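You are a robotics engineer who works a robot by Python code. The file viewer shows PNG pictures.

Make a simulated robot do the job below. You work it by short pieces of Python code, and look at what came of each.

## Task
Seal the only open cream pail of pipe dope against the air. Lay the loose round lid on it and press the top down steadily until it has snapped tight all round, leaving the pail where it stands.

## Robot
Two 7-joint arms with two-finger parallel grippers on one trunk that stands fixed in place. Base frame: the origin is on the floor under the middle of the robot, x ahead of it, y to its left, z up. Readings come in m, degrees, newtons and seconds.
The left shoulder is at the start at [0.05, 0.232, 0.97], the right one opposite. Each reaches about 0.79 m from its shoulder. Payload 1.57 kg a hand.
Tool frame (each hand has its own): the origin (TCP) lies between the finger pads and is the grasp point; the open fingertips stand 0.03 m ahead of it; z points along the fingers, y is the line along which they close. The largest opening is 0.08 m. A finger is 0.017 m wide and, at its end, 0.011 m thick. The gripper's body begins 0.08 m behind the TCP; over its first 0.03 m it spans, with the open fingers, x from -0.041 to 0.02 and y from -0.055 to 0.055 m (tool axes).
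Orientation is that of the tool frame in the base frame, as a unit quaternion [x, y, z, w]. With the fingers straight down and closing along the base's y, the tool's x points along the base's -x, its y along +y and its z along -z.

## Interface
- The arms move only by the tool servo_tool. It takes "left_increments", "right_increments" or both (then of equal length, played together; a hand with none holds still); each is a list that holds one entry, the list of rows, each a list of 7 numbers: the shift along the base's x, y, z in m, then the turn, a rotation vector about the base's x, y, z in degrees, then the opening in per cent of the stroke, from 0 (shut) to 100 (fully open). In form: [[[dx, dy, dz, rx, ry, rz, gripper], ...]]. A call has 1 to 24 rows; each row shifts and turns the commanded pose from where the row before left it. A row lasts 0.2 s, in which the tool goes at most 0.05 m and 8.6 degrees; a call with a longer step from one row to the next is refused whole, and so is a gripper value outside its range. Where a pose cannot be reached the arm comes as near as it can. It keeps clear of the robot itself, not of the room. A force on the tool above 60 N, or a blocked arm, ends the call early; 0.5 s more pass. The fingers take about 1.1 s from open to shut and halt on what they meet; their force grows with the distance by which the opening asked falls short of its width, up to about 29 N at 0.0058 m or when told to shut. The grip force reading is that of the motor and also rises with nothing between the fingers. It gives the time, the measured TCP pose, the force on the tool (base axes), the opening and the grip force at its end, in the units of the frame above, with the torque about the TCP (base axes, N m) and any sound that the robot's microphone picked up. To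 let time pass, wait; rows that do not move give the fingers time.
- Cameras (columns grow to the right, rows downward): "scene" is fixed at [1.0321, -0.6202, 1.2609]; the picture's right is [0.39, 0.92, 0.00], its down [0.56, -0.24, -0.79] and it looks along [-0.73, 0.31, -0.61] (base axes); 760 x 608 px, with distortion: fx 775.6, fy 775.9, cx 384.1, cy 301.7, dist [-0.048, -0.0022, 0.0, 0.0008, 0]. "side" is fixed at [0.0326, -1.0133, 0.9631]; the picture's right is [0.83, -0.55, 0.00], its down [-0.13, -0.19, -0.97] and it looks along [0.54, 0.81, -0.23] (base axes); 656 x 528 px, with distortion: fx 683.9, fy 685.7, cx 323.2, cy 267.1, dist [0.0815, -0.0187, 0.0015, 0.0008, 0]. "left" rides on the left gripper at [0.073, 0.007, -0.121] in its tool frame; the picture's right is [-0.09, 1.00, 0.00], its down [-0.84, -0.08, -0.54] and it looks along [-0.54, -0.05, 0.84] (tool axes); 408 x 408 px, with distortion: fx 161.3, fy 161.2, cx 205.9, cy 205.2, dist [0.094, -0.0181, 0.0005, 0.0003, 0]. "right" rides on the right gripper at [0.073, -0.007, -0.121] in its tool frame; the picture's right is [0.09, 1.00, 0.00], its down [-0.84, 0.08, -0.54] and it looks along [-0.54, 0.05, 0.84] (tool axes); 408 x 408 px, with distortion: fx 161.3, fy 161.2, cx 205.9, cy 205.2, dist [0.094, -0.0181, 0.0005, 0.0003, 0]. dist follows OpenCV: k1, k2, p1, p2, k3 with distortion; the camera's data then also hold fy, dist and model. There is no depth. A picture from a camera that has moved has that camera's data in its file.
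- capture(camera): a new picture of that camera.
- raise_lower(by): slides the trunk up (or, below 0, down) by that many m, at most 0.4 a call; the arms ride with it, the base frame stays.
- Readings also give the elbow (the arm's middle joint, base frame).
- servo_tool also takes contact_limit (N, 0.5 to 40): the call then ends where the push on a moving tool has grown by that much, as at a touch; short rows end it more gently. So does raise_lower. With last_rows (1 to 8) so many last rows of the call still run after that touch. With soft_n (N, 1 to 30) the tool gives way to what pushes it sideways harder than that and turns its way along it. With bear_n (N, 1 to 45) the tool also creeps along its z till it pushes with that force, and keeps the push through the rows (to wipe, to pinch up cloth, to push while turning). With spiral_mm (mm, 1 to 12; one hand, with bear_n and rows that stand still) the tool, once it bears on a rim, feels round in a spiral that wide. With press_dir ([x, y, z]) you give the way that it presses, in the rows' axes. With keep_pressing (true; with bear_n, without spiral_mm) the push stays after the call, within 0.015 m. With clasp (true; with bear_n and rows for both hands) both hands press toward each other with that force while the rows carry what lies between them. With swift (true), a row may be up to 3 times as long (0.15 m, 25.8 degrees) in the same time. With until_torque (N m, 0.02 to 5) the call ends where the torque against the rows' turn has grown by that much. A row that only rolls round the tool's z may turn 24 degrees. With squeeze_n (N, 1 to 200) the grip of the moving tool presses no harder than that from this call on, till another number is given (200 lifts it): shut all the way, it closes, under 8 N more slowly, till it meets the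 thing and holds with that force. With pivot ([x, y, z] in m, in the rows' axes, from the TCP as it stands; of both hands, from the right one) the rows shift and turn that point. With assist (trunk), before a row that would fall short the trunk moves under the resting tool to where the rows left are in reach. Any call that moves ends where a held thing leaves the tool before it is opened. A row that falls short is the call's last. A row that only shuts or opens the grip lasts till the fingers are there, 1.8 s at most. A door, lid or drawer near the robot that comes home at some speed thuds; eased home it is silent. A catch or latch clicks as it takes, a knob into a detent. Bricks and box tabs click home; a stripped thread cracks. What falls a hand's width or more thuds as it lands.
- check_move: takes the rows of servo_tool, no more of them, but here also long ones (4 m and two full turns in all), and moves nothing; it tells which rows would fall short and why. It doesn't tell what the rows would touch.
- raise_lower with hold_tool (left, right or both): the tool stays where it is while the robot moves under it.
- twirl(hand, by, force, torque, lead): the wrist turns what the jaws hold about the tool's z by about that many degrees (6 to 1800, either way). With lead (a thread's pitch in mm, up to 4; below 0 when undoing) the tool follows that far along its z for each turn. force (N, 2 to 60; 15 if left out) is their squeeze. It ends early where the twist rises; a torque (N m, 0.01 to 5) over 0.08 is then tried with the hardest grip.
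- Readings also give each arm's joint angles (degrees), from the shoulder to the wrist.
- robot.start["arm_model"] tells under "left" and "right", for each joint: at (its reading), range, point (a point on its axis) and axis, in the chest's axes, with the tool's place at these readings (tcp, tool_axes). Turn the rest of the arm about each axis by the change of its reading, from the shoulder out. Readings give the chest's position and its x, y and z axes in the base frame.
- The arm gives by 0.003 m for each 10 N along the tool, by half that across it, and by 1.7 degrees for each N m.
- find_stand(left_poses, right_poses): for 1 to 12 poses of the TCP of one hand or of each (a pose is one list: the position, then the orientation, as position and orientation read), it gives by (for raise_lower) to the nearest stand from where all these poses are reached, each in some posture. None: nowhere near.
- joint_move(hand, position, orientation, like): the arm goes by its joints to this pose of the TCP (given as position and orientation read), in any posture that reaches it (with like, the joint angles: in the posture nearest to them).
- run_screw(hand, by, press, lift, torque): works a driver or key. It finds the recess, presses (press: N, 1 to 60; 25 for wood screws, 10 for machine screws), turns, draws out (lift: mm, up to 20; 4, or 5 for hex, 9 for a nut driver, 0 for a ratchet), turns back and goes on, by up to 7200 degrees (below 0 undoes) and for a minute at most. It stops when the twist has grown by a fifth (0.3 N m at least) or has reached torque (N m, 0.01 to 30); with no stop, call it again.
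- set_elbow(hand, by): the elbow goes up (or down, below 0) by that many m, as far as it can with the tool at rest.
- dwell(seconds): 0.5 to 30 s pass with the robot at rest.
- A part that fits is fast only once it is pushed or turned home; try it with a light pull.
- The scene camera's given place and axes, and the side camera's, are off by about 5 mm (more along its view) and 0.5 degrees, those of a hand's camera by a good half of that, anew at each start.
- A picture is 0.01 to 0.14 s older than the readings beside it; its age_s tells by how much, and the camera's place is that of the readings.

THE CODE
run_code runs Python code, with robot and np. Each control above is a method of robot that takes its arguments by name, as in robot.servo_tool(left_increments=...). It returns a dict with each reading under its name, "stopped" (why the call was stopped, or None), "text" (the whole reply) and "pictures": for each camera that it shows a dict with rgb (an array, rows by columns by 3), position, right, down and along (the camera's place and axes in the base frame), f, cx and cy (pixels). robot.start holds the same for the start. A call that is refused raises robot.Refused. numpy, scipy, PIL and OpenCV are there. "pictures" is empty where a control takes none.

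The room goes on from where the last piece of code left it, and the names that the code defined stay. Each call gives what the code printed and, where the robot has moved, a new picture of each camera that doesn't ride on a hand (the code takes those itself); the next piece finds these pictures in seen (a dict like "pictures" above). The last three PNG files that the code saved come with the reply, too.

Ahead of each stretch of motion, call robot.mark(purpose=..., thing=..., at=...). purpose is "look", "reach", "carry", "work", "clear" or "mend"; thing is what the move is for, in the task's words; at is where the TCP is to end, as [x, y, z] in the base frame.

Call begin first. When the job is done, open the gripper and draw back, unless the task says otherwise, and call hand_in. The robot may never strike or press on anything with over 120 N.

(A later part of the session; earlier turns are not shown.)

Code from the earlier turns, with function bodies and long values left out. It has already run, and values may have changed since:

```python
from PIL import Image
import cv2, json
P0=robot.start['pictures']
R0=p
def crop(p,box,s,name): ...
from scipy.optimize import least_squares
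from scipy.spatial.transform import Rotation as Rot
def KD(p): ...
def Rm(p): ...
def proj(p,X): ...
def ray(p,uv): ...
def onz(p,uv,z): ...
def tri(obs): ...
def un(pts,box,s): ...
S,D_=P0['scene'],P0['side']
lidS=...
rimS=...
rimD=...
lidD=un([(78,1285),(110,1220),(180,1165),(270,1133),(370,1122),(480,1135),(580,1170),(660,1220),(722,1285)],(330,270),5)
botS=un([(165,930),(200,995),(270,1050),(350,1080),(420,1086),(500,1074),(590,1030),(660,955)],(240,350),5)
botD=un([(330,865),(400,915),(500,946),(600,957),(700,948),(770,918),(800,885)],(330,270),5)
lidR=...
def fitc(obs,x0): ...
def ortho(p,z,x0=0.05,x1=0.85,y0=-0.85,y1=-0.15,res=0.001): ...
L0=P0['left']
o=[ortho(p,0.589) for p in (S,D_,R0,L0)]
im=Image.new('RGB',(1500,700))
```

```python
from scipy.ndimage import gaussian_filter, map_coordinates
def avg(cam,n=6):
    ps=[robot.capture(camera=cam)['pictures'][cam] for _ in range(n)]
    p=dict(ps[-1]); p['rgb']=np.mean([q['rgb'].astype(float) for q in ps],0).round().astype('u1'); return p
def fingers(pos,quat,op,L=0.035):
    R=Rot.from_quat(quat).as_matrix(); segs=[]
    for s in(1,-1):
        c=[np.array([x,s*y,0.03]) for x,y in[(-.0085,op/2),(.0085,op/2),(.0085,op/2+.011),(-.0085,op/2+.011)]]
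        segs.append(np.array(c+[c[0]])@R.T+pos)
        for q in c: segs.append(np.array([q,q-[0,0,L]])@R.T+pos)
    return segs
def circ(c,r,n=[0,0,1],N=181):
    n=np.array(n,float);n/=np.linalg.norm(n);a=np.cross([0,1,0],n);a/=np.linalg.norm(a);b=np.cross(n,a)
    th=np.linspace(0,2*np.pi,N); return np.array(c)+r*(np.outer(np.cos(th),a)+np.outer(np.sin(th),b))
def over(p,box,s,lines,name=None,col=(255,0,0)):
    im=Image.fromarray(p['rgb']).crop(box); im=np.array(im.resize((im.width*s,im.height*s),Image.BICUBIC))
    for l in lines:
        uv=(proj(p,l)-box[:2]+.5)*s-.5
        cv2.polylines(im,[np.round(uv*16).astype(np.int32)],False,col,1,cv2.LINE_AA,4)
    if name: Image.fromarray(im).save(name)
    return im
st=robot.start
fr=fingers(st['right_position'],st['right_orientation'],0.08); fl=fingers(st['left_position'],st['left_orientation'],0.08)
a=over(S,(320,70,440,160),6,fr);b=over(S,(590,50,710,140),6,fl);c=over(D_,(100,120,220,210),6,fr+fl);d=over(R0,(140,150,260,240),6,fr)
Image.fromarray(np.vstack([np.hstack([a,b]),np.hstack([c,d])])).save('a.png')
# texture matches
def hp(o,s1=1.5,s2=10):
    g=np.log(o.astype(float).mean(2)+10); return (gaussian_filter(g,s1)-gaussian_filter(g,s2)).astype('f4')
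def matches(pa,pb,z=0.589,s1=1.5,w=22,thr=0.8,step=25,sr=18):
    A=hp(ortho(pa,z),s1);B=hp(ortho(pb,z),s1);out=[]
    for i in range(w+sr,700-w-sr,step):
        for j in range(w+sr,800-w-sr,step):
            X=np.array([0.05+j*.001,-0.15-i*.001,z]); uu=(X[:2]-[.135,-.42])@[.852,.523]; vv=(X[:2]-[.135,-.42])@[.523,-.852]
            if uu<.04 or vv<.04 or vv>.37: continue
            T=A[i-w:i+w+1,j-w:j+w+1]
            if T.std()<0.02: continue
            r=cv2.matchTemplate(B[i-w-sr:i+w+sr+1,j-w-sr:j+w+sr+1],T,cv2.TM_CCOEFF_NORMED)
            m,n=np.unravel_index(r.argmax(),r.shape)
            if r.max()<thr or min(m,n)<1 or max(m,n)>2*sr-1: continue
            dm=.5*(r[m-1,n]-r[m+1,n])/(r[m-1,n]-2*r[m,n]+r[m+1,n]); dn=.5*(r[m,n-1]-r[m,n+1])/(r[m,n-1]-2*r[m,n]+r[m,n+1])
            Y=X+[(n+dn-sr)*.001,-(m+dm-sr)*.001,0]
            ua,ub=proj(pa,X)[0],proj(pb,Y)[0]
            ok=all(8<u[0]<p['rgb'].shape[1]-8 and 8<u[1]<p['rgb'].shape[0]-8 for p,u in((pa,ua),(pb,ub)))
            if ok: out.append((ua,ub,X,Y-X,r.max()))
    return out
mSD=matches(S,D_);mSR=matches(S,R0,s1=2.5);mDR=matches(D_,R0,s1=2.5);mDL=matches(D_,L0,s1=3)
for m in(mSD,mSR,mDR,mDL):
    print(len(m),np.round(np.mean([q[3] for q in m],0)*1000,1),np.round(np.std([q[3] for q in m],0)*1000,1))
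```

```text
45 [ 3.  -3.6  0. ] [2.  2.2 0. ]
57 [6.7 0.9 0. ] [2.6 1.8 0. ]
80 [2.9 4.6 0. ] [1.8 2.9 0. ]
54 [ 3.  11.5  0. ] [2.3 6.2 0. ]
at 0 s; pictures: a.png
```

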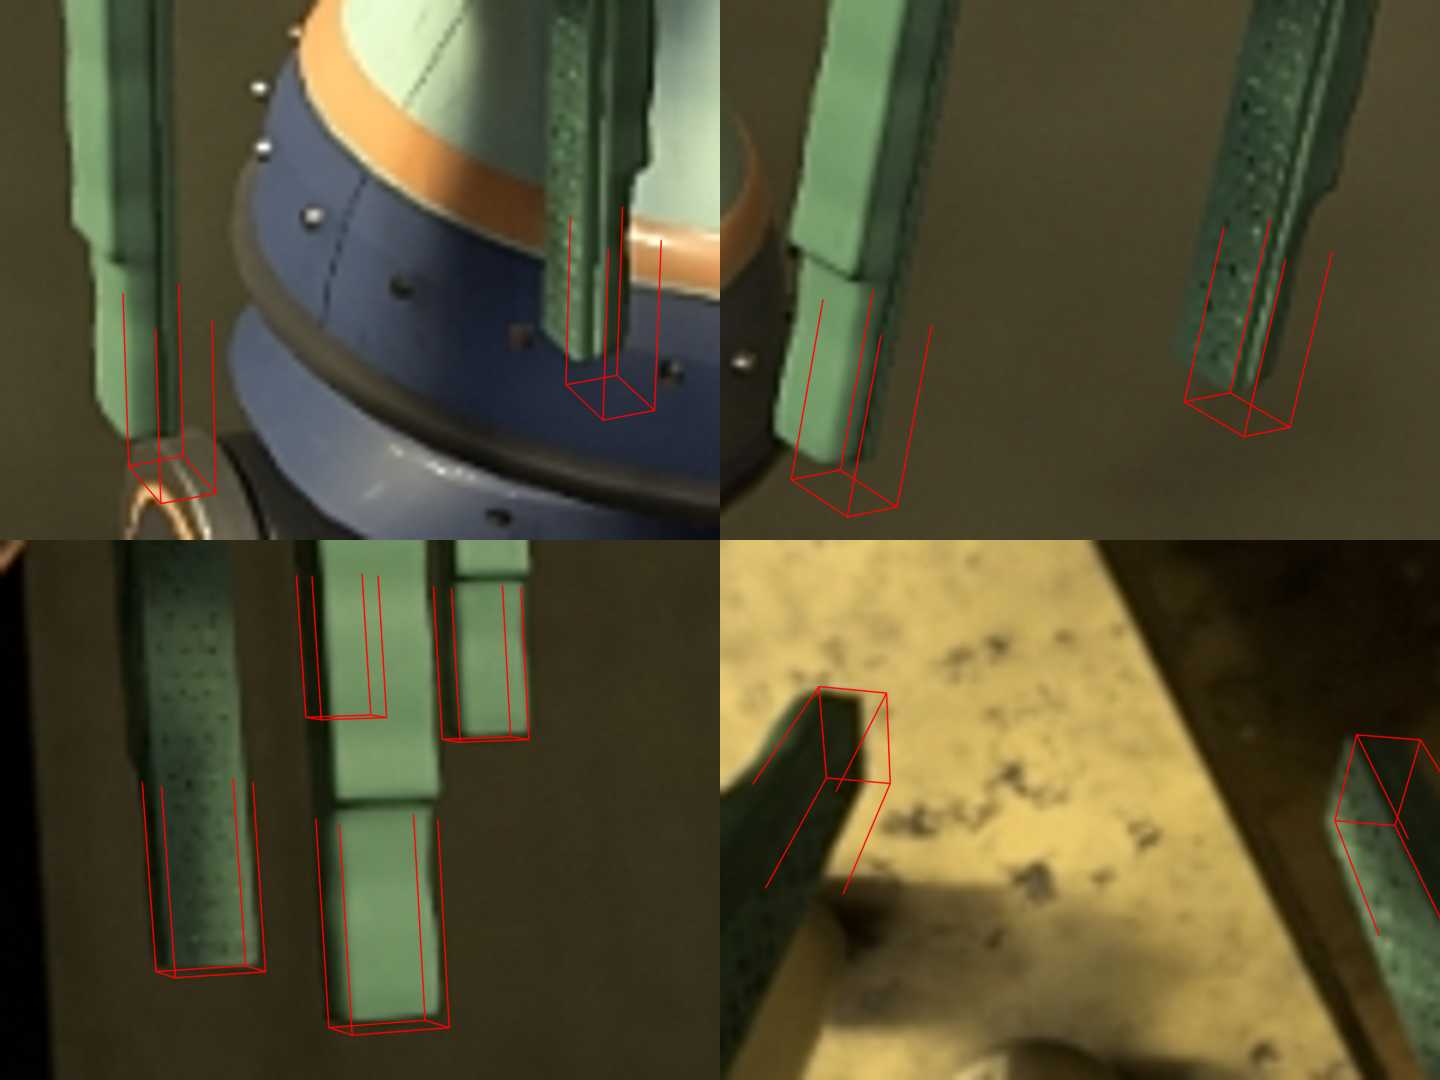

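```python
def adj(p,d):
    q=dict(p); M=Rm(p); q['position']=p['position']+d[:3]@M
    M2=Rot.from_rotvec(d[3:]).as_matrix()@M; q['right'],q['down'],q['along']=M2; return q
tipR=np.array(st['right_position'])-[0,0,.03]; tipL=np.array(st['left_position'])-[0,0,.03]
known=[('S',S,tipR,proj(S,tipR)[0]+np.array([-29.5,-58.5])/6),('S',S,tipL,proj(S,tipL)[0]+np.array([-20,-46])/6),
       ('D',D_,tipR,proj(D_,tipR)[0]+np.array([-6,-10])/6),('D',D_,tipL,proj(D_,tipL)[0]+np.array([1,-6])/6),
       ('R',R0,tipR,proj(R0,tipR)[0]+np.array([-14,2])/6)]
def good(m,tol=0.0025):
    X=np.array([np.r_[q[2][:2],1] for q in m]);Y=np.array([q[3][:2] for q in m]);k=np.ones(len(m),bool)
    for _ in range(6):
        c=np.linalg.lstsq(X[k],Y[k],rcond=None)[0];e=np.linalg.norm(X@c-Y,axis=1);k=e<max(tol*.6,np.percentile(e[k],85))
    return np.array([q[0] for q,kk in zip(m,k) if kk]),np.array([q[1] for q,kk in zip(m,k) if kk])
pairs=[('S',S,'D',D_,*good(mSD),.0007),('S',S,'R',R0,*good(mSR),.0012),('D',D_,'R',R0,*good(mDR),.0015),('D',D_,'L',L0,*good(mDL),.003)]
def cres(p,uv,c):
    X=onz(p,uv,c[2]); d=X[:,:2]-c[:2]; d/=np.linalg.norm(d,axis=1)[:,None]
    A=np.c_[c[:2]+c[3]*d,np.full(len(d),c[2])]; a=proj(p,A); b=proj(p,A+1e-4*np.c_[-d[:,1],d[:,0],0*d[:,0]]); t=b-a; t/=np.linalg.norm(t,axis=1)[:,None]
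    e=uv-a; return t[:,0]*e[:,1]-t[:,1]*e[:,0]
lidbS=un([(200,700),(260,748),(350,786),(470,800),(580,790),(660,770)],(100,390),8)
circs=[('S',S,'rim',rimS),('D',D_,'rim',rimD),('S',S,'bot',botS),('D',D_,'bot',botD),('S',S,'lid',lidS),('D',D_,'lid',lidD),('R',R0,'lid',lidR),('S',S,'lidb',lidbS)]
IDX={'S':0,'D':6,'R':12,'L':18}; extra=[]
def BA(x0=None):
    def f(x):
        c=lambda k,p: adj(p,x[IDX[k]:IDX[k]+6]); zt=x[24]; r=[]
        for k in IDX:
            s=1 if k in'SD' else .55; r+=list(x[IDX[k]:IDX[k]+6]/(s*np.array([.003,.003,.006,.006,.006,.006])))
        for k,p,X,uv in known: r+=list((proj(c(k,p),X)[0]-uv)/1.0)
        for ka,pa,kb,pb,ua,ub,s in pairs: r+=list(((onz(c(ka,pa),ua,zt)-onz(c(kb,pb),ub,zt))[:,:2]/s).ravel())
        C={'rim':x[25:29],'bot':np.r_[x[25:27],zt,x[28]],'lid':x[29:33],'lidb':np.r_[x[29:31],zt,x[32]]}
        for k,p,n,uv in circs: r+=list(cres(c(k,p),uv,C[n])/.5)
        for e in extra: r.append(e(x))
        return np.array(r)
    if x0 is None: x0=np.r_[np.zeros(24),.589,.546,-.48,.757,.055,.388,-.611,.601,.058]
    s=least_squares(f,x0,x_scale=.005,loss='soft_l1'); cov=np.linalg.inv(s.jac.T@s.jac)
    print('rms',np.sqrt((s.fun**2).mean())); print(np.round(s.x[:24].reshape(4,6)*[1e3,1e3,1e3,57.3,57.3,57.3],2)); print(np.round(s.x[24:],4)); print(np.round(np.sqrt(np.diag(cov))[24:],4))
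    return s.x
xb=BA()
cam=lambda k,p: adj(p,xb[IDX[k]:IDX[k]+6])
Sc=cam('S',S)
e=onz(Sc,un([(1060,67),(870,208),(680,347),(490,483),(240,667),(84,783)],(0,270),4),xb[24]);print(e)
```

```text
rms 0.4709314678985394
[[ 3.57  6.18  2.19  0.23 -0.1   0.22]
 [ 0.35  2.24 -1.68 -0.03 -0.03 -0.05]
 [ 2.44 -0.14  1.74 -0.05 -0.06 -0.07]
 [-0.22  0.47  0.26  0.07  0.04  0.06]]
[ 0.5823  0.5548 -0.4776  0.7525  0.0548  0.395  -0.6074  0.5935  0.0577]
[0.0013 0.0011 0.0014 0.0009 0.0002 0.001  0.0017 0.0013 0.0003]
[[ 0.13563043 -0.41940945  0.58227378]
 [ 0.18875345 -0.50244514  0.58227378]
 [ 0.235243   -0.5766314   0.58227378]
 [ 0.27580387 -0.64349311  0.58227378]
 [ 0.32573227 -0.72282914  0.58227378]
 [ 0.35445984 -0.76793162  0.58227378]]
at 0 s; pictures: none, as the robot has not moved
```

```python
AM=robot.start['arm_model']['right']
def FK(q,chest=np.array([-0.0009,-0.0005,0.9703])):
    R=np.eye(3);t=np.zeros(3);pts=[]
    for i in range(7):
        a=np.array(AM['axis'][i]);p=np.array(AM['point'][i]);pts.append(R@p+t+chest)
        Ri=Rot.from_rotvec(a/np.linalg.norm(a)*np.radians(q[i]-AM['at'][i])).as_matrix()
        t=R@(p-Ri@p)+t;R=R@Ri
    return R@np.array(AM['tcp'])+t+chest,R@np.array(AM['tool_axes']).T,pts
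lo,hi=np.array(AM['range']).T
def IK(pos,R,q0):
    def f(q):
        p,M,_=FK(q); return np.r_[(p-pos)*1000,Rot.from_matrix(M@R.as_matrix().T).as_rotvec()*300,(q-q0)*0.01]
    s=least_squares(f,np.clip(q0,lo+.01,hi-.01),bounds=(lo,hi)); return s.x,np.linalg.norm(s.fun[:6])
Rdown=Rot.from_quat([0,1,0,0])
def Rpush(t): return Rot.from_euler('y',-t,degrees=True)*Rdown
def Rside(head,pitch,s):
    B=Rot.from_matrix(np.array([[0,s,0],[0,0,s],[1,0,0.]]).T)
    return Rot.from_euler('z',head,degrees=True)*Rot.from_euler('y',pitch,degrees=True)*B
def row(p0,R0_,p1,R1,g): return [*map(float,np.array(p1)-p0),*map(float,(R1*R0_.inv()).as_rotvec(degrees=True)),float(g)]
for s in(1,-1):
    way=[(st['right_position'],Rdown),([.455,-.607,.617],Rpush(20)),([.32,-.607,.617],Rpush(20)),([.30,-.607,.67],Rpush(30)),([.17,-.607,.62],Rside(0,10,s)),([.207,-.607,.588],Rside(0,0,s)),([.3,-.55,.8],Rside(0,0,s)),([.485,-.478,.78],Rside(0,10,s)),([.45,-.478,.78],Rside(0,10,s)),([.555,-.478,.79],Rdown)]
    q=np.array(st['right_joint angles']);print('s',s)
    for (pa,Ra),(pb,Rb) in zip(way,way[1:]):
        for t in np.linspace(0,1,8)[1:]:
            q,e=IK(np.array(pa)*(1-t)+np.array(pb)*t,Rot.from_rotvec((Rb*Ra.inv()).as_rotvec()*t)*Ra,q)
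        print(pb,np.round(q),round(e,2),np.round(FK(q)[2][3],3))
    rows=[row(np.array(a[0]),a[1],b[0],b[1],60) for a,b in zip(way,way[1:])]
    print(robot.check_move(right_increments=[rows])['text'])
```

```text
s 1
[0.455, -0.607, 0.617] [  96.   77. -131.   77.  -90.   35. -172.] 52.03 [ 0.133 -0.516  0.966]
[0.32, -0.607, 0.617] [   0.  103.  -50.   96.  -90.   19. -172.] 41.1 [ 0.062 -0.523  1.024]
[0.3, -0.607, 0.67] [  15.  114.  -69.  106.  -90.    4. -172.] 42.7 [ 0.03  -0.51   1.069]
[0.17, -0.607, 0.62] [-22.  84. -82.  71. -90. -94. -77.] 0.0 [ 0.032 -0.523  0.921]
[0.207, -0.607, 0.588] [-15.  70. -78.  52. -93. -95. -72.] 0.0 [ 0.022 -0.502  0.853]
[0.3, -0.55, 0.8] [-12. 117. -75. 111. -84. -88. -85.] 0.0 [ 0.077 -0.504  1.082]
[0.485, -0.478, 0.78] [ -16.  103.  -28.  109.  -62.  -38. -111.] 0.0 [ 0.081 -0.522  1.018]
[0.45, -0.478, 0.78] [ -13.  109.  -39.  114.  -64.  -48. -105.] 0.0 [ 0.084 -0.514  1.051]
[0.555, -0.478, 0.79] [ -66.  147.  -16.   36. -164.  -75.  -41.] 87.07 [ 0.28  -0.398  1.052]
right hand would fall short: row 1, 2, 3, 4, 5, 6, 7, 9 (row 1: joint 7 at its end (1 is at the shoulder); short by 0.134 m and 6.0 degrees; another posture of the arm reaches the last pose; with assist the robot looks for a place from which the rows are in reach)
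s -1
[0.455, -0.607, 0.617] [  96.   77. -131.   77.  -90.   35. -172.] 52.03 [ 0.133 -0.516  0.966]
[0.32, -0.607, 0.617] [   0.  103.  -50.   96.  -90.   19. -172.] 41.1 [ 0.062 -0.523  1.024]
[0.3, -0.607, 0.67] [  15.  114.  -69.  106.  -90.    4. -172.] 42.7 [ 0.03  -0.51   1.069]
[0.17, -0.607, 0.62] [ 104.  113. -147.   49. -164.  -69. -172.] 244.28 [-0.049 -0.508  0.929]
[0.207, -0.607, 0.588] [ 110.  116. -147.   55. -164.  -63. -172.] 267.03 [-0.058 -0.501  0.912]
[0.3, -0.55, 0.8] [  64.  135.  -85.  119. -164.  -15. -172.] 170.91 [-0.124 -0.456  1.056]
[0.485, -0.478, 0.78] [   2.  107.  -24.  111. -164.   15. -172.] 112.54 [ 0.065 -0.517  1.047]
[0.45, -0.478, 0.78] [  21.  110.  -42.  117. -164.   15. -172.] 119.08 [ 0.033 -0.515  1.056]
[0.555, -0.478, 0.79] [  95.   52.  -94.   57.  -90.   90. -172.] 35.53 [ 0.244 -0.453  0.987]
right hand would fall short: row 1, 2, 3, 4, 5, 6, 7, 8, 9 (row 1: joint 7 at its end (1 is at the shoulder); short by 0.134 m and 6.0 degrees; another posture of the arm reaches the last pose; with assist the robot looks for a place from which the rows are in reach)
at 0 s; pictures: scene, side
```

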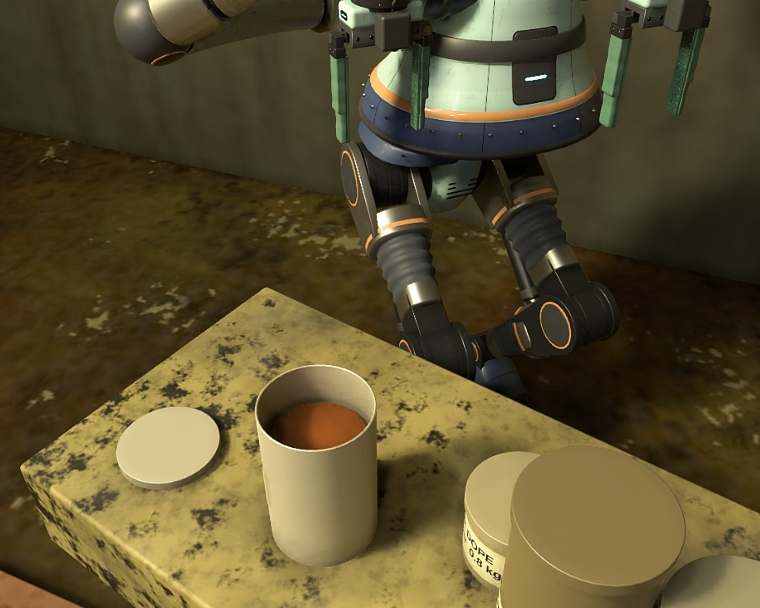

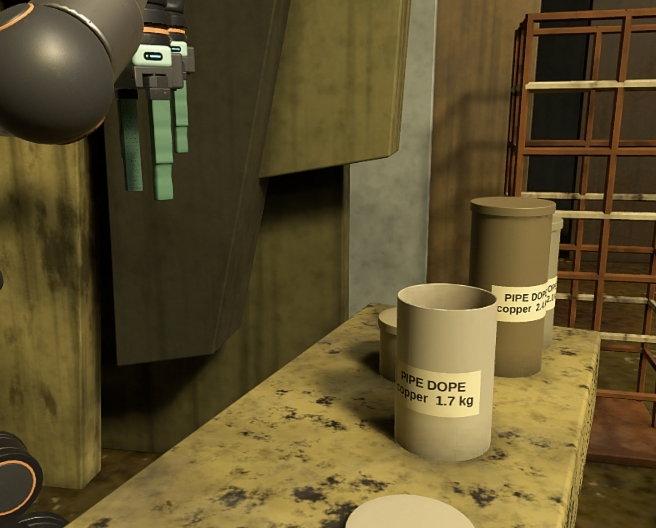

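```python
def Rz(a): return Rot.from_euler('z',a,degrees=True)
def Ry(a): return Rot.from_euler('y',a,degrees=True)
def sim(way,q0,verbose=True):
    q=np.array(q0,float)
    for (pa,Ra),(pb,Rb) in zip(way,way[1:]):
        for t in np.linspace(0,1,10)[1:]:
            q,e=IK(np.array(pa)*(1-t)+np.array(pb)*t,Rot.from_rotvec((Rb*Ra.inv()).as_rotvec()*t)*Ra,q)
        if verbose: print(np.round(pb,3),np.round(q),round(e,2),np.round(FK(q)[2][3],3))
    rows=[row(np.array(a[0]),a[1],b[0],b[1],60) for a,b in zip(way,way[1:])]
    r=robot.check_move(right_increments=[rows]); print(r['text']); return r
tail=[([.17,-.607,.62],Rside(0,10,1)),([.207,-.607,.588],Rside(0,0,1)),([.3,-.55,.8],Rside(0,0,1)),([.485,-.478,.78],Rside(0,10,1)),([.45,-.478,.78],Rside(0,10,1)),([.5,-.478,.83],Rside(0,50,1)),([.555,-.478,.79],Rside(0,90,1))]
Rp=Ry(-20)*Rz(-180)*Rdown
print('A two-finger, yaw -180')
r=sim([(st['right_position'],Rdown),([.37,-.48,.8],Ry(-10)*Rz(-90)*Rdown),([.455,-.607,.617],Rp),([.32,-.607,.617],Rp),([.31,-.607,.66],Rp)]+tail,st['right_joint angles'])
print({k:v for k,v in r.items() if k!='pictures'})
print('B flat push')
Rp=Rside(0,70,1)
r=sim([(st['right_position'],Rdown),([.455,-.607,.617],Rp),([.32,-.607,.617],Rp),([.31,-.607,.66],Rp)]+tail,st['right_joint angles'])
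```

```text
A two-finger, yaw -180
[ 0.37 -0.48  0.8 ] [ 74.  93. -67. 107. -90.  86. -76.] 0.0 [ 0.053 -0.528  0.977]
[ 0.455 -0.607  0.617] [ 58.  74. -79.  58. -79.  49. -21.] 0.0 [ 0.136 -0.51   0.92 ]
[ 0.32  -0.607  0.617] [ 49.  98. -87.  86. -71.  34. -23.] 0.0 [ 0.034 -0.527  0.985]
[ 0.31  -0.607  0.66 ] [ 50. 104. -84.  91. -72.  39. -21.] 0.0 [ 0.009 -0.523  1.006]
[ 0.17  -0.607  0.62 ] [ 109.  139. -147.   78. -164.  -53.  -49.] 21.62 [-0.148 -0.435  0.885]
[ 0.207 -0.607  0.588] [ 117.  142. -147.   79. -164.  -52.  -51.] 68.31 [-0.145 -0.421  0.852]
[ 0.3  -0.55  0.8 ] [ 105.  139. -127.  111. -159.  -28.  -45.] 0.0 [-0.152 -0.438  0.903]
[ 0.485 -0.478  0.78 ] [ 134.  113. -147.  111. -164.    7.  -35.] 24.62 [-0.016 -0.507  0.884]
[ 0.45  -0.478  0.78 ] [ 134.  121. -147.  115. -164.    7.  -42.] 4.51 [-0.042 -0.489  0.857]
[ 0.5   -0.478  0.83 ] [ 118.   87. -115.  101.  -99.   54.  -73.] 0.0 [ 0.084 -0.526  0.979]
[ 0.555 -0.478  0.79 ] [ 102.   42. -115.   36.  -71.   87.  -98.] 0.0 [ 0.276 -0.418  1.008]
every row is in reach
{'stopped': None, 'text': 'every row is in reach', 'every row is in reach': ''}
B flat push
[ 0.455 -0.607  0.617] [  57.   74.  -79.   58.  -79.   49. -111.] 0.0 [ 0.136 -0.51   0.919]
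[ 0.32  -0.607  0.617] [  49.   98.  -87.   86.  -70.   34. -113.] 0.0 [ 0.034 -0.527  0.985]
[ 0.31  -0.607  0.66 ] [  50.  104.  -83.   91.  -71.   39. -111.] 0.0 [ 0.009 -0.523  1.007]
[ 0.17  -0.607  0.62 ] [ 136.  147. -119.   72.  -54.   64. -172.] 97.81 [-0.108 -0.408  0.792]
[ 0.207 -0.607  0.588] [ 152.  147. -117.   62.  -61.   72. -172.] 130.04 [-0.056 -0.408  0.757]
[ 0.3  -0.55  0.8 ] [ 125.  147. -122.  111.  -38.   29. -172.] 23.25 [-0.139 -0.407  0.825]
[ 0.485 -0.478  0.78 ] [ 120.  100. -147.  109.  -57.  -19. -134.] 0.0 [ 0.023 -0.525  0.935]
[ 0.45  -0.478  0.78 ] [ 116.  109. -141.  114.  -58.  -15. -139.] 0.0 [-0.021 -0.515  0.919]
[ 0.5   -0.478  0.83 ] [ -23.  144.  -22.  101.   25.   12. -156.] 0.0 [ 0.159 -0.413  1.177]
[ 0.555 -0.478  0.79 ] [ -66.  147.   16.   39.  -29.   75. -106.] 2.97 [ 0.285 -0.388  1.054]
right hand would fall short: row 4, 5, 6 (row 4: joint 2, 7 at its end (1 is at the shoulder); short by 0.05 m and 20.0 degrees; another posture of the arm reaches the last pose; with assist the robot looks for a place from which the rows are in reach)
at 0 s; pictures: scene, side
```

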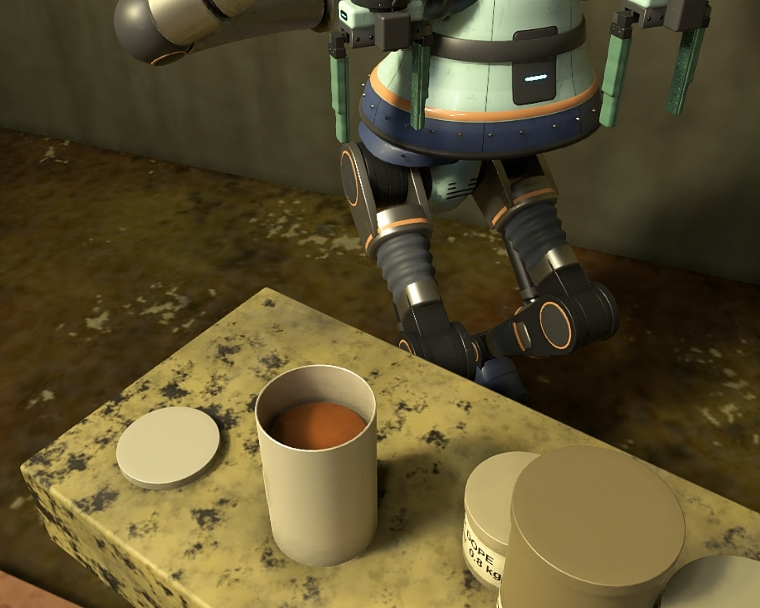

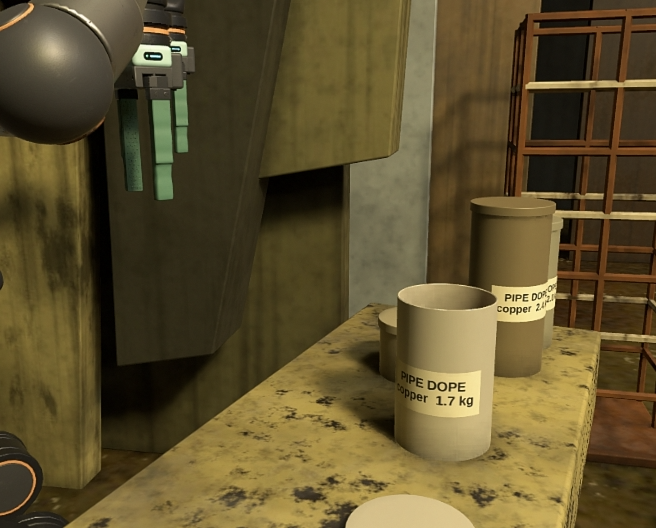

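```python
for s in(1,-1):
  for hd in(0,-10):
    tail=[([.17,-.607,.62],Rside(hd,10,s)),([.207,-.607,.588],Rside(hd,0,s)),([.3,-.55,.8],Rside(hd,0,s)),([.485,-.478,.78],Rside(hd,10,s)),([.45,-.478,.78],Rside(hd,10,s)),([.5,-.478,.83],Rside(hd,50,s)),([.555,-.478,.79],Rside(hd,90,s))]
    Rp=Ry(-20)*Rz(-180)*Rdown
    print('s',s,hd)
    r=sim([(st['right_position'],Rdown),([.37,-.48,.8],Ry(-10)*Rz(-90)*Rdown),([.455,-.607,.617],Rp),([.32,-.607,.617],Rp),([.31,-.607,.66],Rp)]+tail,st['right_joint angles'])
```

```text
s 1 0
[ 0.37 -0.48  0.8 ] [ 74.  93. -67. 107. -90.  86. -76.] 0.0 [ 0.053 -0.528  0.977]
[ 0.455 -0.607  0.617] [ 58.  74. -79.  58. -79.  49. -21.] 0.0 [ 0.136 -0.51   0.92 ]
[ 0.32  -0.607  0.617] [ 49.  98. -87.  86. -71.  34. -23.] 0.0 [ 0.034 -0.527  0.985]
[ 0.31  -0.607  0.66 ] [ 50. 104. -84.  91. -72.  39. -21.] 0.0 [ 0.009 -0.523  1.006]
[ 0.17  -0.607  0.62 ] [ 109.  139. -147.   78. -164.  -53.  -49.] 21.62 [-0.148 -0.435  0.885]
[ 0.207 -0.607  0.588] [ 117.  142. -147.   79. -164.  -52.  -51.] 68.31 [-0.145 -0.421  0.852]
[ 0.3  -0.55  0.8 ] [ 105.  139. -127.  111. -159.  -28.  -45.] 0.0 [-0.152 -0.438  0.903]
[ 0.485 -0.478  0.78 ] [ 134.  113. -147.  111. -164.    7.  -35.] 24.62 [-0.016 -0.507  0.884]
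[ 0.45  -0.478  0.78 ] [ 134.  121. -147.  115. -164.    7.  -42.] 4.51 [-0.042 -0.489  0.857]
[ 0.5   -0.478  0.83 ] [ 118.   87. -115.  101.  -99.   54.  -73.] 0.0 [ 0.084 -0.526  0.979]
[ 0.555 -0.478  0.79 ] [ 102.   42. -115.   36.  -71.   87.  -98.] 0.0 [ 0.276 -0.418  1.008]
every row is in reach
s 1 -10
[ 0.37 -0.48  0.8 ] [ 74.  93. -67. 107. -90.  86. -76.] 0.0 [ 0.053 -0.528  0.977]
[ 0.455 -0.607  0.617] [ 58.  74. -79.  58. -79.  49. -21.] 0.0 [ 0.136 -0.51   0.92 ]
[ 0.32  -0.607  0.617] [ 49.  98. -87.  86. -71.  34. -23.] 0.0 [ 0.034 -0.527  0.985]
[ 0.31  -0.607  0.66 ] [ 50. 104. -84.  91. -72.  39. -21.] 0.0 [ 0.009 -0.523  1.006]
[ 0.17  -0.607  0.62 ] [ 115.  145. -147.   81. -164.  -46.  -52.] 1.19 [-0.159 -0.409  0.857]
[ 0.207 -0.607  0.588] [ 123.  147. -147.   79. -164.  -46.  -54.] 47.54 [-0.144 -0.402  0.825]
[ 0.3  -0.55  0.8 ] [ 112.  146. -128.  118. -154.  -15.  -56.] 0.0 [-0.164 -0.41   0.869]
[ 0.485 -0.478  0.78 ] [ 165.  147. -147.  115. -133.   35.  -96.] 32.31 [ 0.002 -0.402  0.733]
[ 0.45  -0.478  0.78 ] [ 157.  147. -147.  120. -140.   30.  -87.] 11.98 [-0.03  -0.402  0.742]
[ 0.5   -0.478  0.83 ] [ 146.   83. -146.  104. -107.   53.  -54.] 0.0 [ 0.09  -0.523  1.001]
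[ 0.555 -0.478  0.79 ] [ 107.   40. -133.   36.  -56.   83.  -91.] 0.0 [ 0.279 -0.41   1.026]
right hand would fall short: row 6, 7, 8, 9, 10, 11 (row 6: joint 2, 3, 5 at its end (1 is at the shoulder); short by 0.05 m and 10.0 degrees; another posture of the arm reaches the last pose; with assist the robot looks for a place from which the rows are in reach)
s -1 0
[ 0.37 -0.48  0.8 ] [ 74.  93. -67. 107. -90.  86. -76.] 0.0 [ 0.053 -0.528  0.977]
[ 0.455 -0.607  0.617] [ 58.  74. -79.  58. -79.  49. -21.] 0.0 [ 0.136 -0.51   0.92 ]
[ 0.32  -0.607  0.617] [ 49.  98. -87.  86. -71.  34. -23.] 0.0 [ 0.034 -0.527  0.985]
[ 0.31  -0.607  0.66 ] [ 50. 104. -84.  91. -72.  39. -21.] 0.0 [ 0.009 -0.523  1.006]
[ 0.17  -0.607  0.62 ] [ 118.  141. -147.   71.    5.   58.  -44.] 0.0 [-0.14  -0.425  0.851]
[ 0.207 -0.607  0.588] [ 142.  146. -147.   52.   -9.   69.  -42.] 0.0 [-0.086 -0.405  0.772]
[ 0.3  -0.55  0.8 ] [ 113.  144. -126.  111.    0.   27.  -28.] 0.0 [-0.155 -0.421  0.87 ]
[ 0.485 -0.478  0.78 ] [ 120.  100. -147.  109.  -57.  -19.   46.] 0.0 [ 0.023 -0.525  0.935]
[ 0.45  -0.478  0.78 ] [ 116.  109. -141.  114.  -58.  -15.   41.] 0.0 [-0.021 -0.515  0.919]
[ 0.5   -0.478  0.83 ] [ 56.  86. -50. 101.  79. -57. -74.] 0.0 [ 0.085 -0.526  0.962]
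[ 0.555 -0.478  0.79 ] [  84.   42.  -62.   36.   67. -100.  -99.] 0.0 [ 0.279 -0.417  0.956]
right hand would fall short: row 8 (row 8: joint 3 at its end (1 is at the shoulder); short by 0.04 m and 2.0 degrees; another posture of the arm reaches the last pose; with assist the robot looks for a place from which the rows are in reach)
s -1 -10
[ 0.37 -0.48  0.8 ] [ 74.  93. -67. 107. -90.  86. -76.] 0.0 [ 0.053 -0.528  0.977]
[ 0.455 -0.607  0.617] [ 58.  74. -79.  58. -79.  49. -21.] 0.0 [ 0.136 -0.51   0.92 ]
[ 0.32  -0.607  0.617] [ 49.  98. -87.  86. -71.  34. -23.] 0.0 [ 0.034 -0.527  0.985]
[ 0.31  -0.607  0.66 ] [ 50. 104. -84.  91. -72.  39. -21.] 0.0 [ 0.009 -0.523  1.006]
[ 0.17  -0.607  0.62 ] [ 116.  147. -146.   80.   12.   46.  -50.] 0.0 [-0.16  -0.402  0.85 ]
[ 0.207 -0.607  0.588] [ 137.  147. -147.   60.   -1.   59.  -45.] 24.2 [-0.102 -0.402  0.782]
[ 0.3  -0.55  0.8 ] [ 112.  146. -128.  118.   26.   15.  -56.] 0.0 [-0.164 -0.41   0.869]
[ 0.485 -0.478  0.78 ] [ 165.  147. -147.  115.   47.  -35.  -96.] 32.3 [ 0.002 -0.402  0.733]
[ 0.45  -0.478  0.78 ] [ 157.  147. -147.  120.   40.  -30.  -87.] 11.97 [-0.03  -0.402  0.742]
[ 0.5   -0.478  0.83 ] [ 146.   83. -146.  104.   73.  -53.  -54.] 0.0 [ 0.09  -0.523  1.001]
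[ 0.555 -0.478  0.79 ] [ 107.   40. -133.   36.  124.  -83.  -91.] 0.0 [ 0.279 -0.41   1.025]
right hand would fall short: row 6, 7, 8, 9, 10, 11 (row 6: joint 2, 3 at its end (1 is at the shoulder); short by 0.042 m and 9.0 degrees; another posture of the arm reaches the last pose; with assist the robot looks for a place from which the rows are in reach)
at 0 s; pictures: scene, side
```

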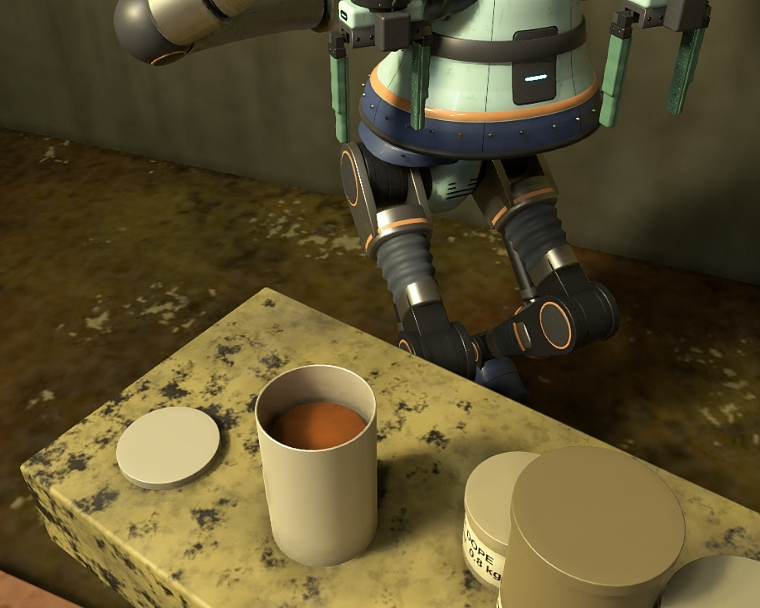

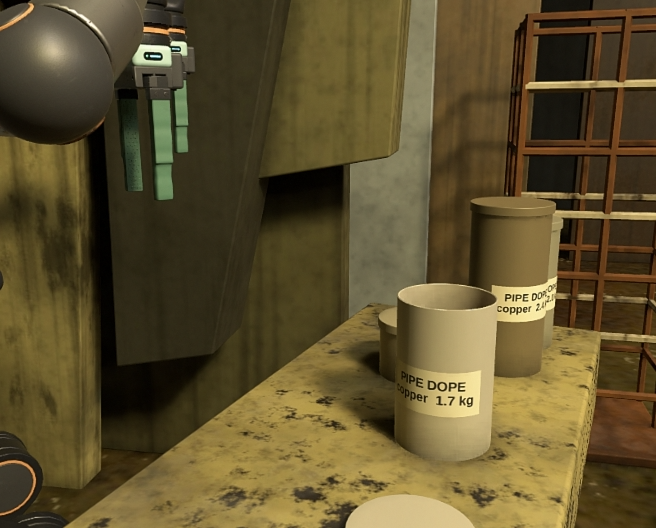

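```python
def swivel(q):
    P=FK(q)[2]; s,e,w=P[1],P[3],P[5]; n=(w-s)/np.linalg.norm(w-s); d=np.array([0,0,-1.]); d-=n*(d@n); d/=np.linalg.norm(d); o=np.cross(d,n)
    return np.degrees(np.arctan2((e-s)@o,(e-s)@d))
def IKs(pos,R,sw,q0):
    def f(q):
        p,M,_=FK(q); return np.r_[(p-pos)*1000,Rot.from_matrix(M@R.as_matrix().T).as_rotvec()*300,swivel(q)-sw]
    s=least_squares(f,np.array(q0,float)); q=(s.x+180)%360-180
    if q[5]<0: q[4]+=180;q[6]+=180;q[5]*=-1; q=(q+180)%360-180
    return q,np.linalg.norm(s.fun)
print(swivel(st['right_joint angles']))
Rp=Ry(-15)*Rz(-180)*Rdown
keys={'push0':([.455,-.607,.617],Rp),'push1':([.33,-.607,.617],Rp),'pre':([.165,-.607,.60],Rside(0,0,-1)),'grasp':([.207,-.607,.588],Rside(0,0,-1)),'grasp20':([.211,-.631,.588],Rside(20,0,-1)),
'mid':([.33,-.55,.78],Rside(0,0,-1)),'place0':([.485,-.478,.78],Rside(0,10,-1)),'place30':([.495,-.513,.78],Rside(30,10,-1)),'press':([.555,-.478,.79],Rside(30,90,-1))}
for k,(p,R) in keys.items():
    print(k)
    q=[20,40,0,70,0,50,-60]
    for sw in(0,30,60,90,120):
        q,e=IKs(np.array(p),R,sw,q); print('  ',sw,np.round(q),round(e,1),np.round(FK(q)[2][3],2))
```

```text
73.0100468642564
push0
   0 [  37.   32.   36.   54. -169.   91.  -46.] 0.0 [ 0.21 -0.4   0.79]
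   30 [  30.   44.   13.   54. -143.   85.  -33.] 0.0 [ 0.17 -0.44  0.8 ]
   60 [  30.   58.  -14.   54. -118.   75.  -24.] 0.0 [ 0.15 -0.48  0.84]
   90 [ 46.  69. -56.  54. -92.  61. -21.] 0.0 [ 0.15 -0.5   0.89]
   120 [  84.   69. -118.   54.  -63.   48.  -24.] 0.0 [ 0.17 -0.5   0.95]
push1
   0 [  17.   26.   55.   82. -167.  105.  -55.] 0.0 [ 0.14 -0.38  0.73]
   30 [   0.   39.   41.   82. -141.   96.  -36.] 0.0 [ 0.06 -0.43  0.75]
   60 [ -16.   55.   30.   82. -119.   80.  -24.] 0.0 [ 0.02 -0.48  0.81]
   90 [-36.  72.  25.  82. -98.  62. -17.] 0.0 [ 0.02 -0.52  0.89]
   120 [-138.   85.  103.   82.  -75.   42.  -18.] 0.0 [ 0.05 -0.53  0.98]
pre
   0 [ -5.  19. 105.  54. -94. 104. -17.] 0.0 [ 0.02 -0.35  0.7 ]
   30 [-19.  18.  82.  54. -68.  90. -19.] 0.0 [-0.04 -0.34  0.71]
   60 [-32.  23.  60.  54. -40.  79. -27.] 0.0 [-0.08 -0.36  0.74]
   90 [-44.  31.  38.  54. -10.  73. -40.] 0.0 [-0.11 -0.4   0.78]
   120 [-51.  43.  16.  54.  21.  74. -54.] 0.0 [-0.1  -0.44  0.82]
grasp
   0 [ -3.  19.  98.  52. -93.  98. -19.] 0.0 [ 0.03 -0.35  0.7 ]
   30 [-16.  19.  76.  52. -66.  84. -21.] 0.0 [-0.02 -0.35  0.71]
   60 [-29.  25.  53.  52. -37.  74. -30.] 0.0 [-0.07 -0.37  0.74]
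   90 [-39.  35.  31.  52.  -6.  69. -43.] 0.0 [-0.09 -0.41  0.78]
   120 [-45.  47.   8.  52.  26.  71. -57.] 0.0 [-0.08 -0.45  0.81]
grasp20
   0 [  -5.   47.  100.    8. -108.  108.  -38.] 21.7 [ 0.03 -0.46  0.78]
   30 [ -7.  47.  79.   8. -86. 106. -37.] 21.7 [ 0.03 -0.46  0.78]
   60 [ -7.  47.  75.   8. -82. 106. -38.] 21.7 [ 0.03 -0.46  0.78]
   90 [ -7.  47.  75.   8. -81. 106. -38.] 21.7 [ 0.03 -0.46  0.78]
   120 [ -7.  47.  75.   8. -81. 106. -38.] 21.7 [ 0.03 -0.46  0.78]
mid
   0 [  2.   7.  77. 107. -95.  79.  25.] 0.0 [ 0.06 -0.29  0.68]
   30 [-21.  15.  63. 107. -77.  54.  23.] 0.0 [-0.04 -0.33  0.71]
   60 [-43.  28.  53. 107. -47.  33.   6.] 0.0 [-0.11 -0.38  0.78]
   90 [-65.  43.  47. 107.  15.  25. -43.] 0.0 [-0.13 -0.45  0.87]
   120 [-94.  59.  52. 107.  63.  41. -78.] 0.0 [-0.09 -0.49  0.97]
place0
   0 [   8.    9.   46.  109. -125.   61.   44.] 0.0 [ 0.1  -0.29  0.69]
   30 [  -8.   27.   33.  109. -118.   40.   61.] 0.0 [ 0.03 -0.38  0.71]
   60 [ -22.   48.   24.  109. -125.   18.   88.] 0.0 [-0.01 -0.46  0.79]
   90 [ -41.   71.   22.  109.  142.   12. -161.] 0.0 [ 0.   -0.51  0.89]
   120 [-169.   83.  131.  109.  118.   32. -117.] 0.0 [ 0.06 -0.53  0.99]
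place30
   0 [  23.   29.   49.   72. -101.   89.   19.] 0.0 [ 0.16 -0.39  0.75]
   30 [  9.  42.  33.  72. -77.  71.  19.] 0.0 [ 0.1  -0.44  0.76]
   60 [ -2.  58.  17.  72. -48.  55.   9.] 0.0 [ 0.06 -0.49  0.82]
   90 [ -8.  75.  -3.  72. -11.  46. -11.] 0.0 [ 0.06 -0.52  0.89]
   120 [ 104.   85. -139.   72.   29.   49.  -34.] 0.0 [ 0.09 -0.52  0.96]
press
   0 [-106.  155. -173.   36.  180.  112.   34.] 0.0 [ 0.31 -0.36  0.91]
   30 [-105.  146.  158.   36. -148.  109.   44.] 0.0 [ 0.29 -0.39  0.92]
   60 [ -98.  139.  125.   36. -118.  102.   50.] 0.0 [ 0.28 -0.41  0.95]
   90 [-86. 136.  88.  36. -89.  93.  53.] 0.0 [ 0.28 -0.42  0.99]
   120 [-74. 139.  52.  36. -60.  84.  50.] 0.0 [ 0.28 -0.41  1.02]
at 0 s; pictures: none, as the robot has not moved
```

```python
hov=np.array([.462,-.607,.67])
for sw in(25,40):
    qh,e=IKs(hov,Rp,sw,[30,44,13,54,-143,85,-33]);print(qh,e)
    q0=np.array(st['right_joint angles'])
    for t in np.linspace(0,1,11):
        p,M,P=FK(q0*(1-t)+qh*t); tip=p+M@[0,0,.03]; c=p+M@[.073,0,-.121]
        print(round(t,1),np.round(tip,3),np.round(c,3),np.round(M[:,2],2),round(np.linalg.norm(tip[:2]-[.555,-.478]),3))
```

```text
[  34.37576908   44.94456968   15.15729754   57.46181927 -146.11994142
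   93.29278832  -32.46530462] 2.635156641639076e-12
0.0 [ 0.281 -0.299  0.866] [ 0.208 -0.299  1.018] [-0. -0. -1.] 0.327
0.1 [ 0.337 -0.301  0.882] [ 0.248 -0.292  1.024] [ 0.13  0.07 -0.99] 0.281
0.2 [ 0.389 -0.312  0.897] [ 0.292 -0.291  1.032] [ 0.24  0.12 -0.96] 0.235
0.3 [ 0.437 -0.332  0.908] [ 0.338 -0.299  1.039] [ 0.35  0.15 -0.93] 0.188
0.4 [ 0.478 -0.361  0.91 ] [ 0.385 -0.318  1.043] [ 0.43  0.16 -0.89] 0.14
0.5 [ 0.51  -0.4    0.901] [ 0.43 -0.35  1.04] [ 0.48  0.15 -0.86] 0.09
0.6 [ 0.532 -0.445  0.877] [ 0.47  -0.393  1.024] [ 0.51  0.12 -0.85] 0.04
0.7 [ 0.542 -0.492  0.838] [ 0.501 -0.446  0.994] [ 0.5   0.08 -0.86] 0.02
0.8 [ 0.535 -0.538  0.784] [ 0.519 -0.502  0.947] [ 0.46  0.04 -0.89] 0.064
0.9 [ 0.512 -0.578  0.717] [ 0.52  -0.558  0.883] [ 0.38  0.01 -0.93] 0.109
1.0 [ 0.47  -0.607  0.641] [ 0.501 -0.607  0.806] [ 0.26  0.   -0.97] 0.155
[  32.67905774   51.93512157    3.19953547   57.46038226 -132.92267979
   88.54897377  -26.90932582] 2.8727799465522453e-11
0.0 [ 0.281 -0.299  0.866] [ 0.208 -0.299  1.018] [-0. -0. -1.] 0.327
0.1 [ 0.331 -0.3    0.876] [ 0.247 -0.292  1.021] [ 0.09  0.08 -0.99] 0.286
0.2 [ 0.379 -0.31   0.884] [ 0.291 -0.291  1.025] [ 0.18  0.14 -0.97] 0.243
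0.3 [ 0.424 -0.328  0.887] [ 0.337 -0.299  1.027] [ 0.27  0.18 -0.95] 0.199
0.4 [ 0.463 -0.356  0.883] [ 0.385 -0.318  1.026] [ 0.34  0.19 -0.92] 0.153
0.5 [ 0.496 -0.391  0.869] [ 0.431 -0.348  1.018] [ 0.39  0.19 -0.9 ] 0.105
0.6 [ 0.519 -0.433  0.845] [ 0.471 -0.389  1.   ] [ 0.42  0.16 -0.89] 0.058
0.7 [ 0.53  -0.479  0.809] [ 0.501 -0.439  0.97 ] [ 0.43  0.13 -0.9 ] 0.025
0.8 [ 0.526 -0.525  0.762] [ 0.519 -0.495  0.926] [ 0.4   0.08 -0.91] 0.055
0.9 [ 0.507 -0.569  0.705] [ 0.519 -0.553  0.871] [ 0.35  0.04 -0.94] 0.103
1.0 [ 0.47  -0.607  0.641] [ 0.501 -0.607  0.806] [ 0.26 -0.   -0.97] 0.155
at 0 s; pictures: none, as the robot has not moved
```

```python
def handpts(p,M,op=0.08):
    pts=[[x,s*y,z] for x in(-.0085,.0085) for s in(1,-1) for y in(op/2,op/2+.013) for z in(.03,0,-.04,-.08)]
    pts+=[[x,y,z] for x in(-.041,.02) for y in(-.06,.06) for z in(-.08,-.11,-.16)]+[[.095,y,z] for y in(-.03,.02) for z in(-.1,-.14)]
    return np.array(pts)@M.T+p
def dpail(X):
    dr=np.maximum(np.linalg.norm(X[:,:2]-[.555,-.478],axis=1)-.055,0); dz=np.maximum(X[:,2]-.7525,0); return np.hypot(dr,dz).min()
for hov in([.44,-.607,.71],[.42,-.607,.72],[.45,-.607,.70]):
  for sw in(20,30):
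    qh,e=IKs(np.array(hov),Rp,sw,[30,44,13,54,-143,85,-33])
    print(hov,sw,np.round(qh),[round(dpail(handpts(*FK(q0*(1-t)+qh*t)[:2])),3) for t in np.linspace(.4,1,9)])
```

```text
[0.44, -0.607, 0.71] 20 [  33.   45.   23.   66. -149.  103.  -33.] [np.float64(0.175), np.float64(0.158), np.float64(0.138), np.float64(0.115), np.float64(0.088), np.float64(0.059), np.float64(0.031), np.float64(0.041), np.float64(0.07)]
[0.44, -0.607, 0.71] 30 [  30.   50.   16.   66. -140.  100.  -28.] [np.float64(0.169), np.float64(0.149), np.float64(0.127), np.float64(0.102), np.float64(0.076), np.float64(0.049), np.float64(0.026), np.float64(0.04), np.float64(0.07)]
[0.42, -0.607, 0.72] 20 [  29.   45.   27.   72. -148.  106.  -33.] [np.float64(0.179), np.float64(0.161), np.float64(0.142), np.float64(0.119), np.float64(0.094), np.float64(0.069), np.float64(0.045), np.float64(0.056), np.float64(0.086)]
[0.42, -0.607, 0.72] 30 [  25.   50.   21.   72. -139.  103.  -28.] [np.float64(0.173), np.float64(0.153), np.float64(0.131), np.float64(0.108), np.float64(0.083), np.float64(0.058), np.float64(0.041), np.float64(0.056), np.float64(0.086)]
[0.45, -0.607, 0.7] 20 [  34.   44.   21.   63. -150.  100.  -33.] [np.float64(0.173), np.float64(0.155), np.float64(0.135), np.float64(0.111), np.float64(0.084), np.float64(0.052), np.float64(0.021), np.float64(0.033), np.float64(0.062)]
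[0.45, -0.607, 0.7] 30 [  32.   49.   14.   63. -140.   97.  -29.] [np.float64(0.167), np.float64(0.146), np.float64(0.123), np.float64(0.098), np.float64(0.07), np.float64(0.042), np.float64(0.015), np.float64(0.032), np.float64(0.062)]
at 0 s; pictures: none, as the robot has not moved
```

```python
hov=np.array([.405,-.60,.745])
qh,e=IKs(hov,Rp,30,[30,44,13,54,-143,85,-33])
cl=[round(dpail(handpts(*FK(q0*(1-t)+qh*t)[:2])),3) for t in np.linspace(.4,1,13)]
print(np.round(qh),min(cl))
assert min(cl)>0.06
robot.mark(purpose='reach',thing='loose round lid',at=[.462,-.607,.617])
r=robot.joint_move(hand='right',position=hov.tolist(),orientation=Rp.as_quat().tolist(),like=qh.tolist())
print(r['text']); last=r
R1=avg('right',3); r1=r
Image.fromarray(R1['rgb']).resize((1020,1020),Image.BICUBIC).save('a.png')
```

```text
[  23.   52.   24.   78. -137.  108.  -26.] 0.062
t: 3.0
left_position: [0.408, -0.0375, 0.924]
left_orientation: [0.0, 1.0, 0.0, 0.001]
left_wrist_force: [0.8, 0.2, 0.4]
left_wrist_torque: [-0.01, 0.01, -0.01]
left_opening: 0.0799
left_grasp_force: 0.1
left_joint angles: [103.1, 1.9, -74.3, 77.1, -80.3, 108.3, -101.4]
left_elbow: [0.3367, 0.2228, 1.0422]
right_position: [0.4042, -0.5999, 0.7449]
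right_orientation: [0.991, 0.0, 0.131, -0.002]
right_wrist_force: [-0.2, 0.2, 0.5]
right_wrist_torque: [0.0, -0.02, 0.01]
right_opening: 0.08
right_grasp_force: 0.2
right_joint angles: [20.8, 54.5, 22.0, 77.8, -132.2, 105.5, -23.5]
right_elbow: [0.1245, -0.4753, 0.824]
trunk travel left (down, up): [-0.139, 0.304]
chest position: [0.0006, -0.0004, 0.9698]
chest axes: [[1.0, 0.0, 0.0], [0.0, 1.0, 0.0], [0.0, 0.0, 1.0]]
at 3 s; pictures: scene, side, a.png
```

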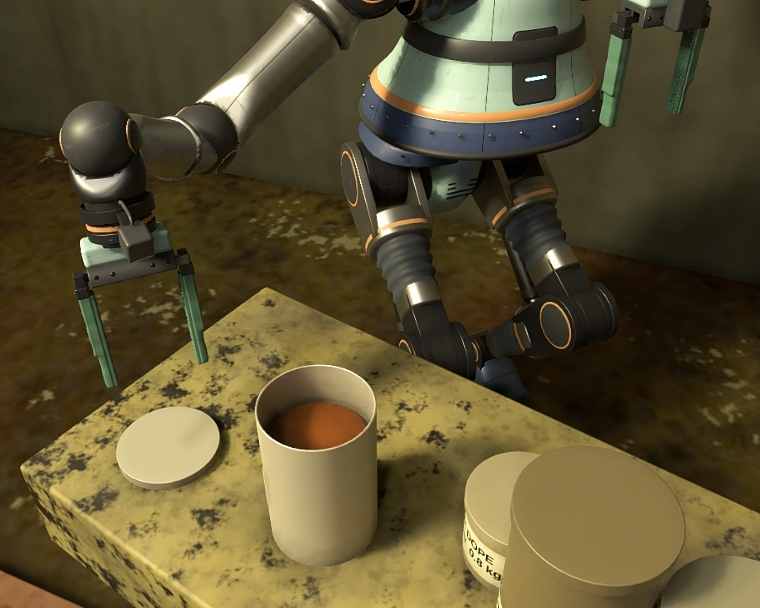

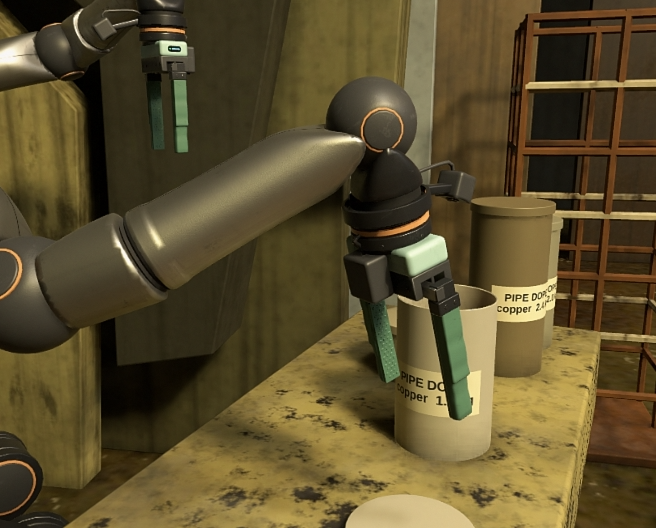

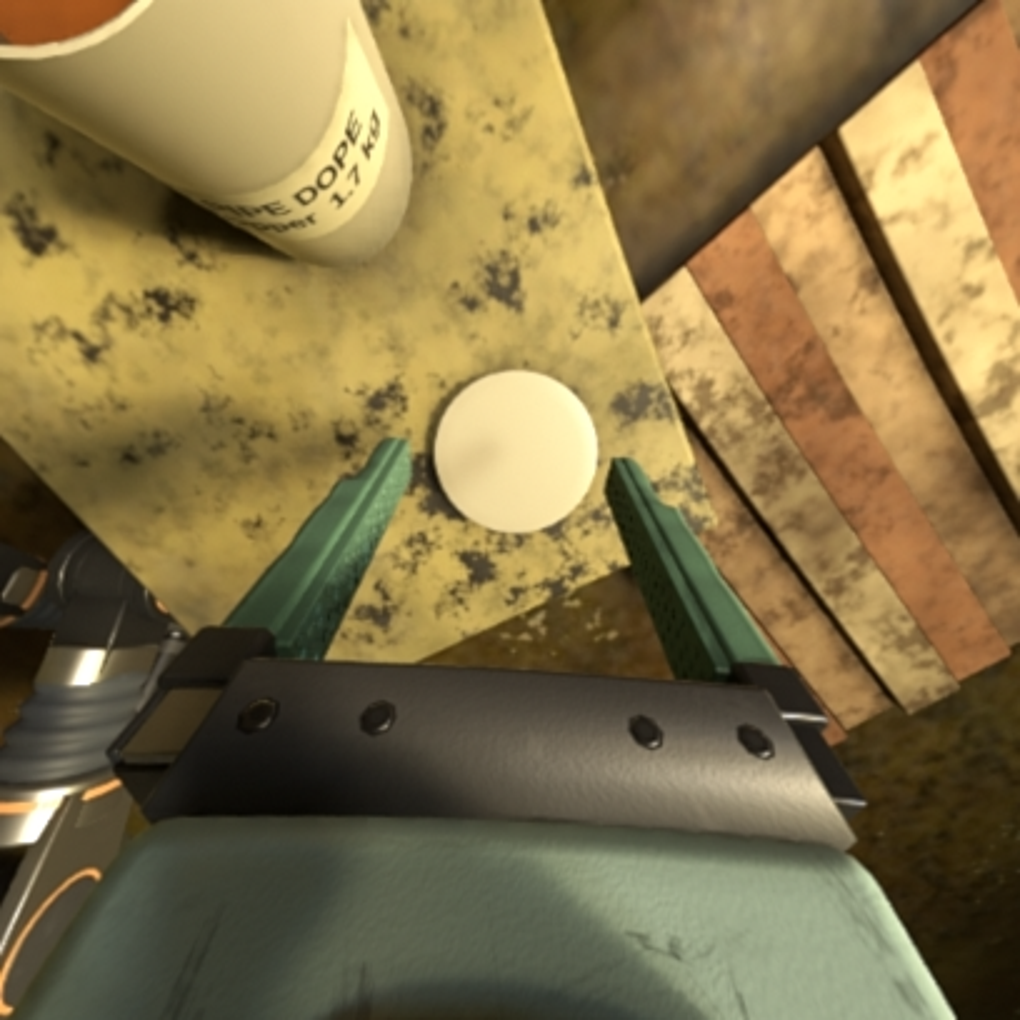

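```python
S1,D1=seen['scene'],seen['side']
f1=fingers(r1['right_position'],r1['right_orientation'],0.08)
a=over(cam('S',S1),(90,320,230,410),6,f1);b=over(cam('D',D1),(360,340,500,430),6,f1)
Image.fromarray(np.vstack([a,b])).save('a.png')
L=[circ(xb[25:28],xb[28]),circ([*xb[25:27],xb[24]],xb[28]),circ(xb[29:32],xb[32])]
over(cam('R',R1),(0,0,300,280),4,f1+L,'b.png')
m1=matches(cam('S',S),cam('R',R1),z=xb[24],s1=2);m2=matches(cam('D',D_),cam('R',R1),z=xb[24],s1=2)
for m in(m1,m2): print(len(m),np.round(np.mean([q[3] for q in m],0)*1000,1),np.round(np.std([q[3] for q in m],0)*1000,1))
```

```text
51 [ 3.8 -0.4  0. ] [4.2 1.6 0. ]
64 [ 0.4 -0.8  0. ] [0.6 1.7 0. ]
at 3 s; pictures: a.png, b.png
```

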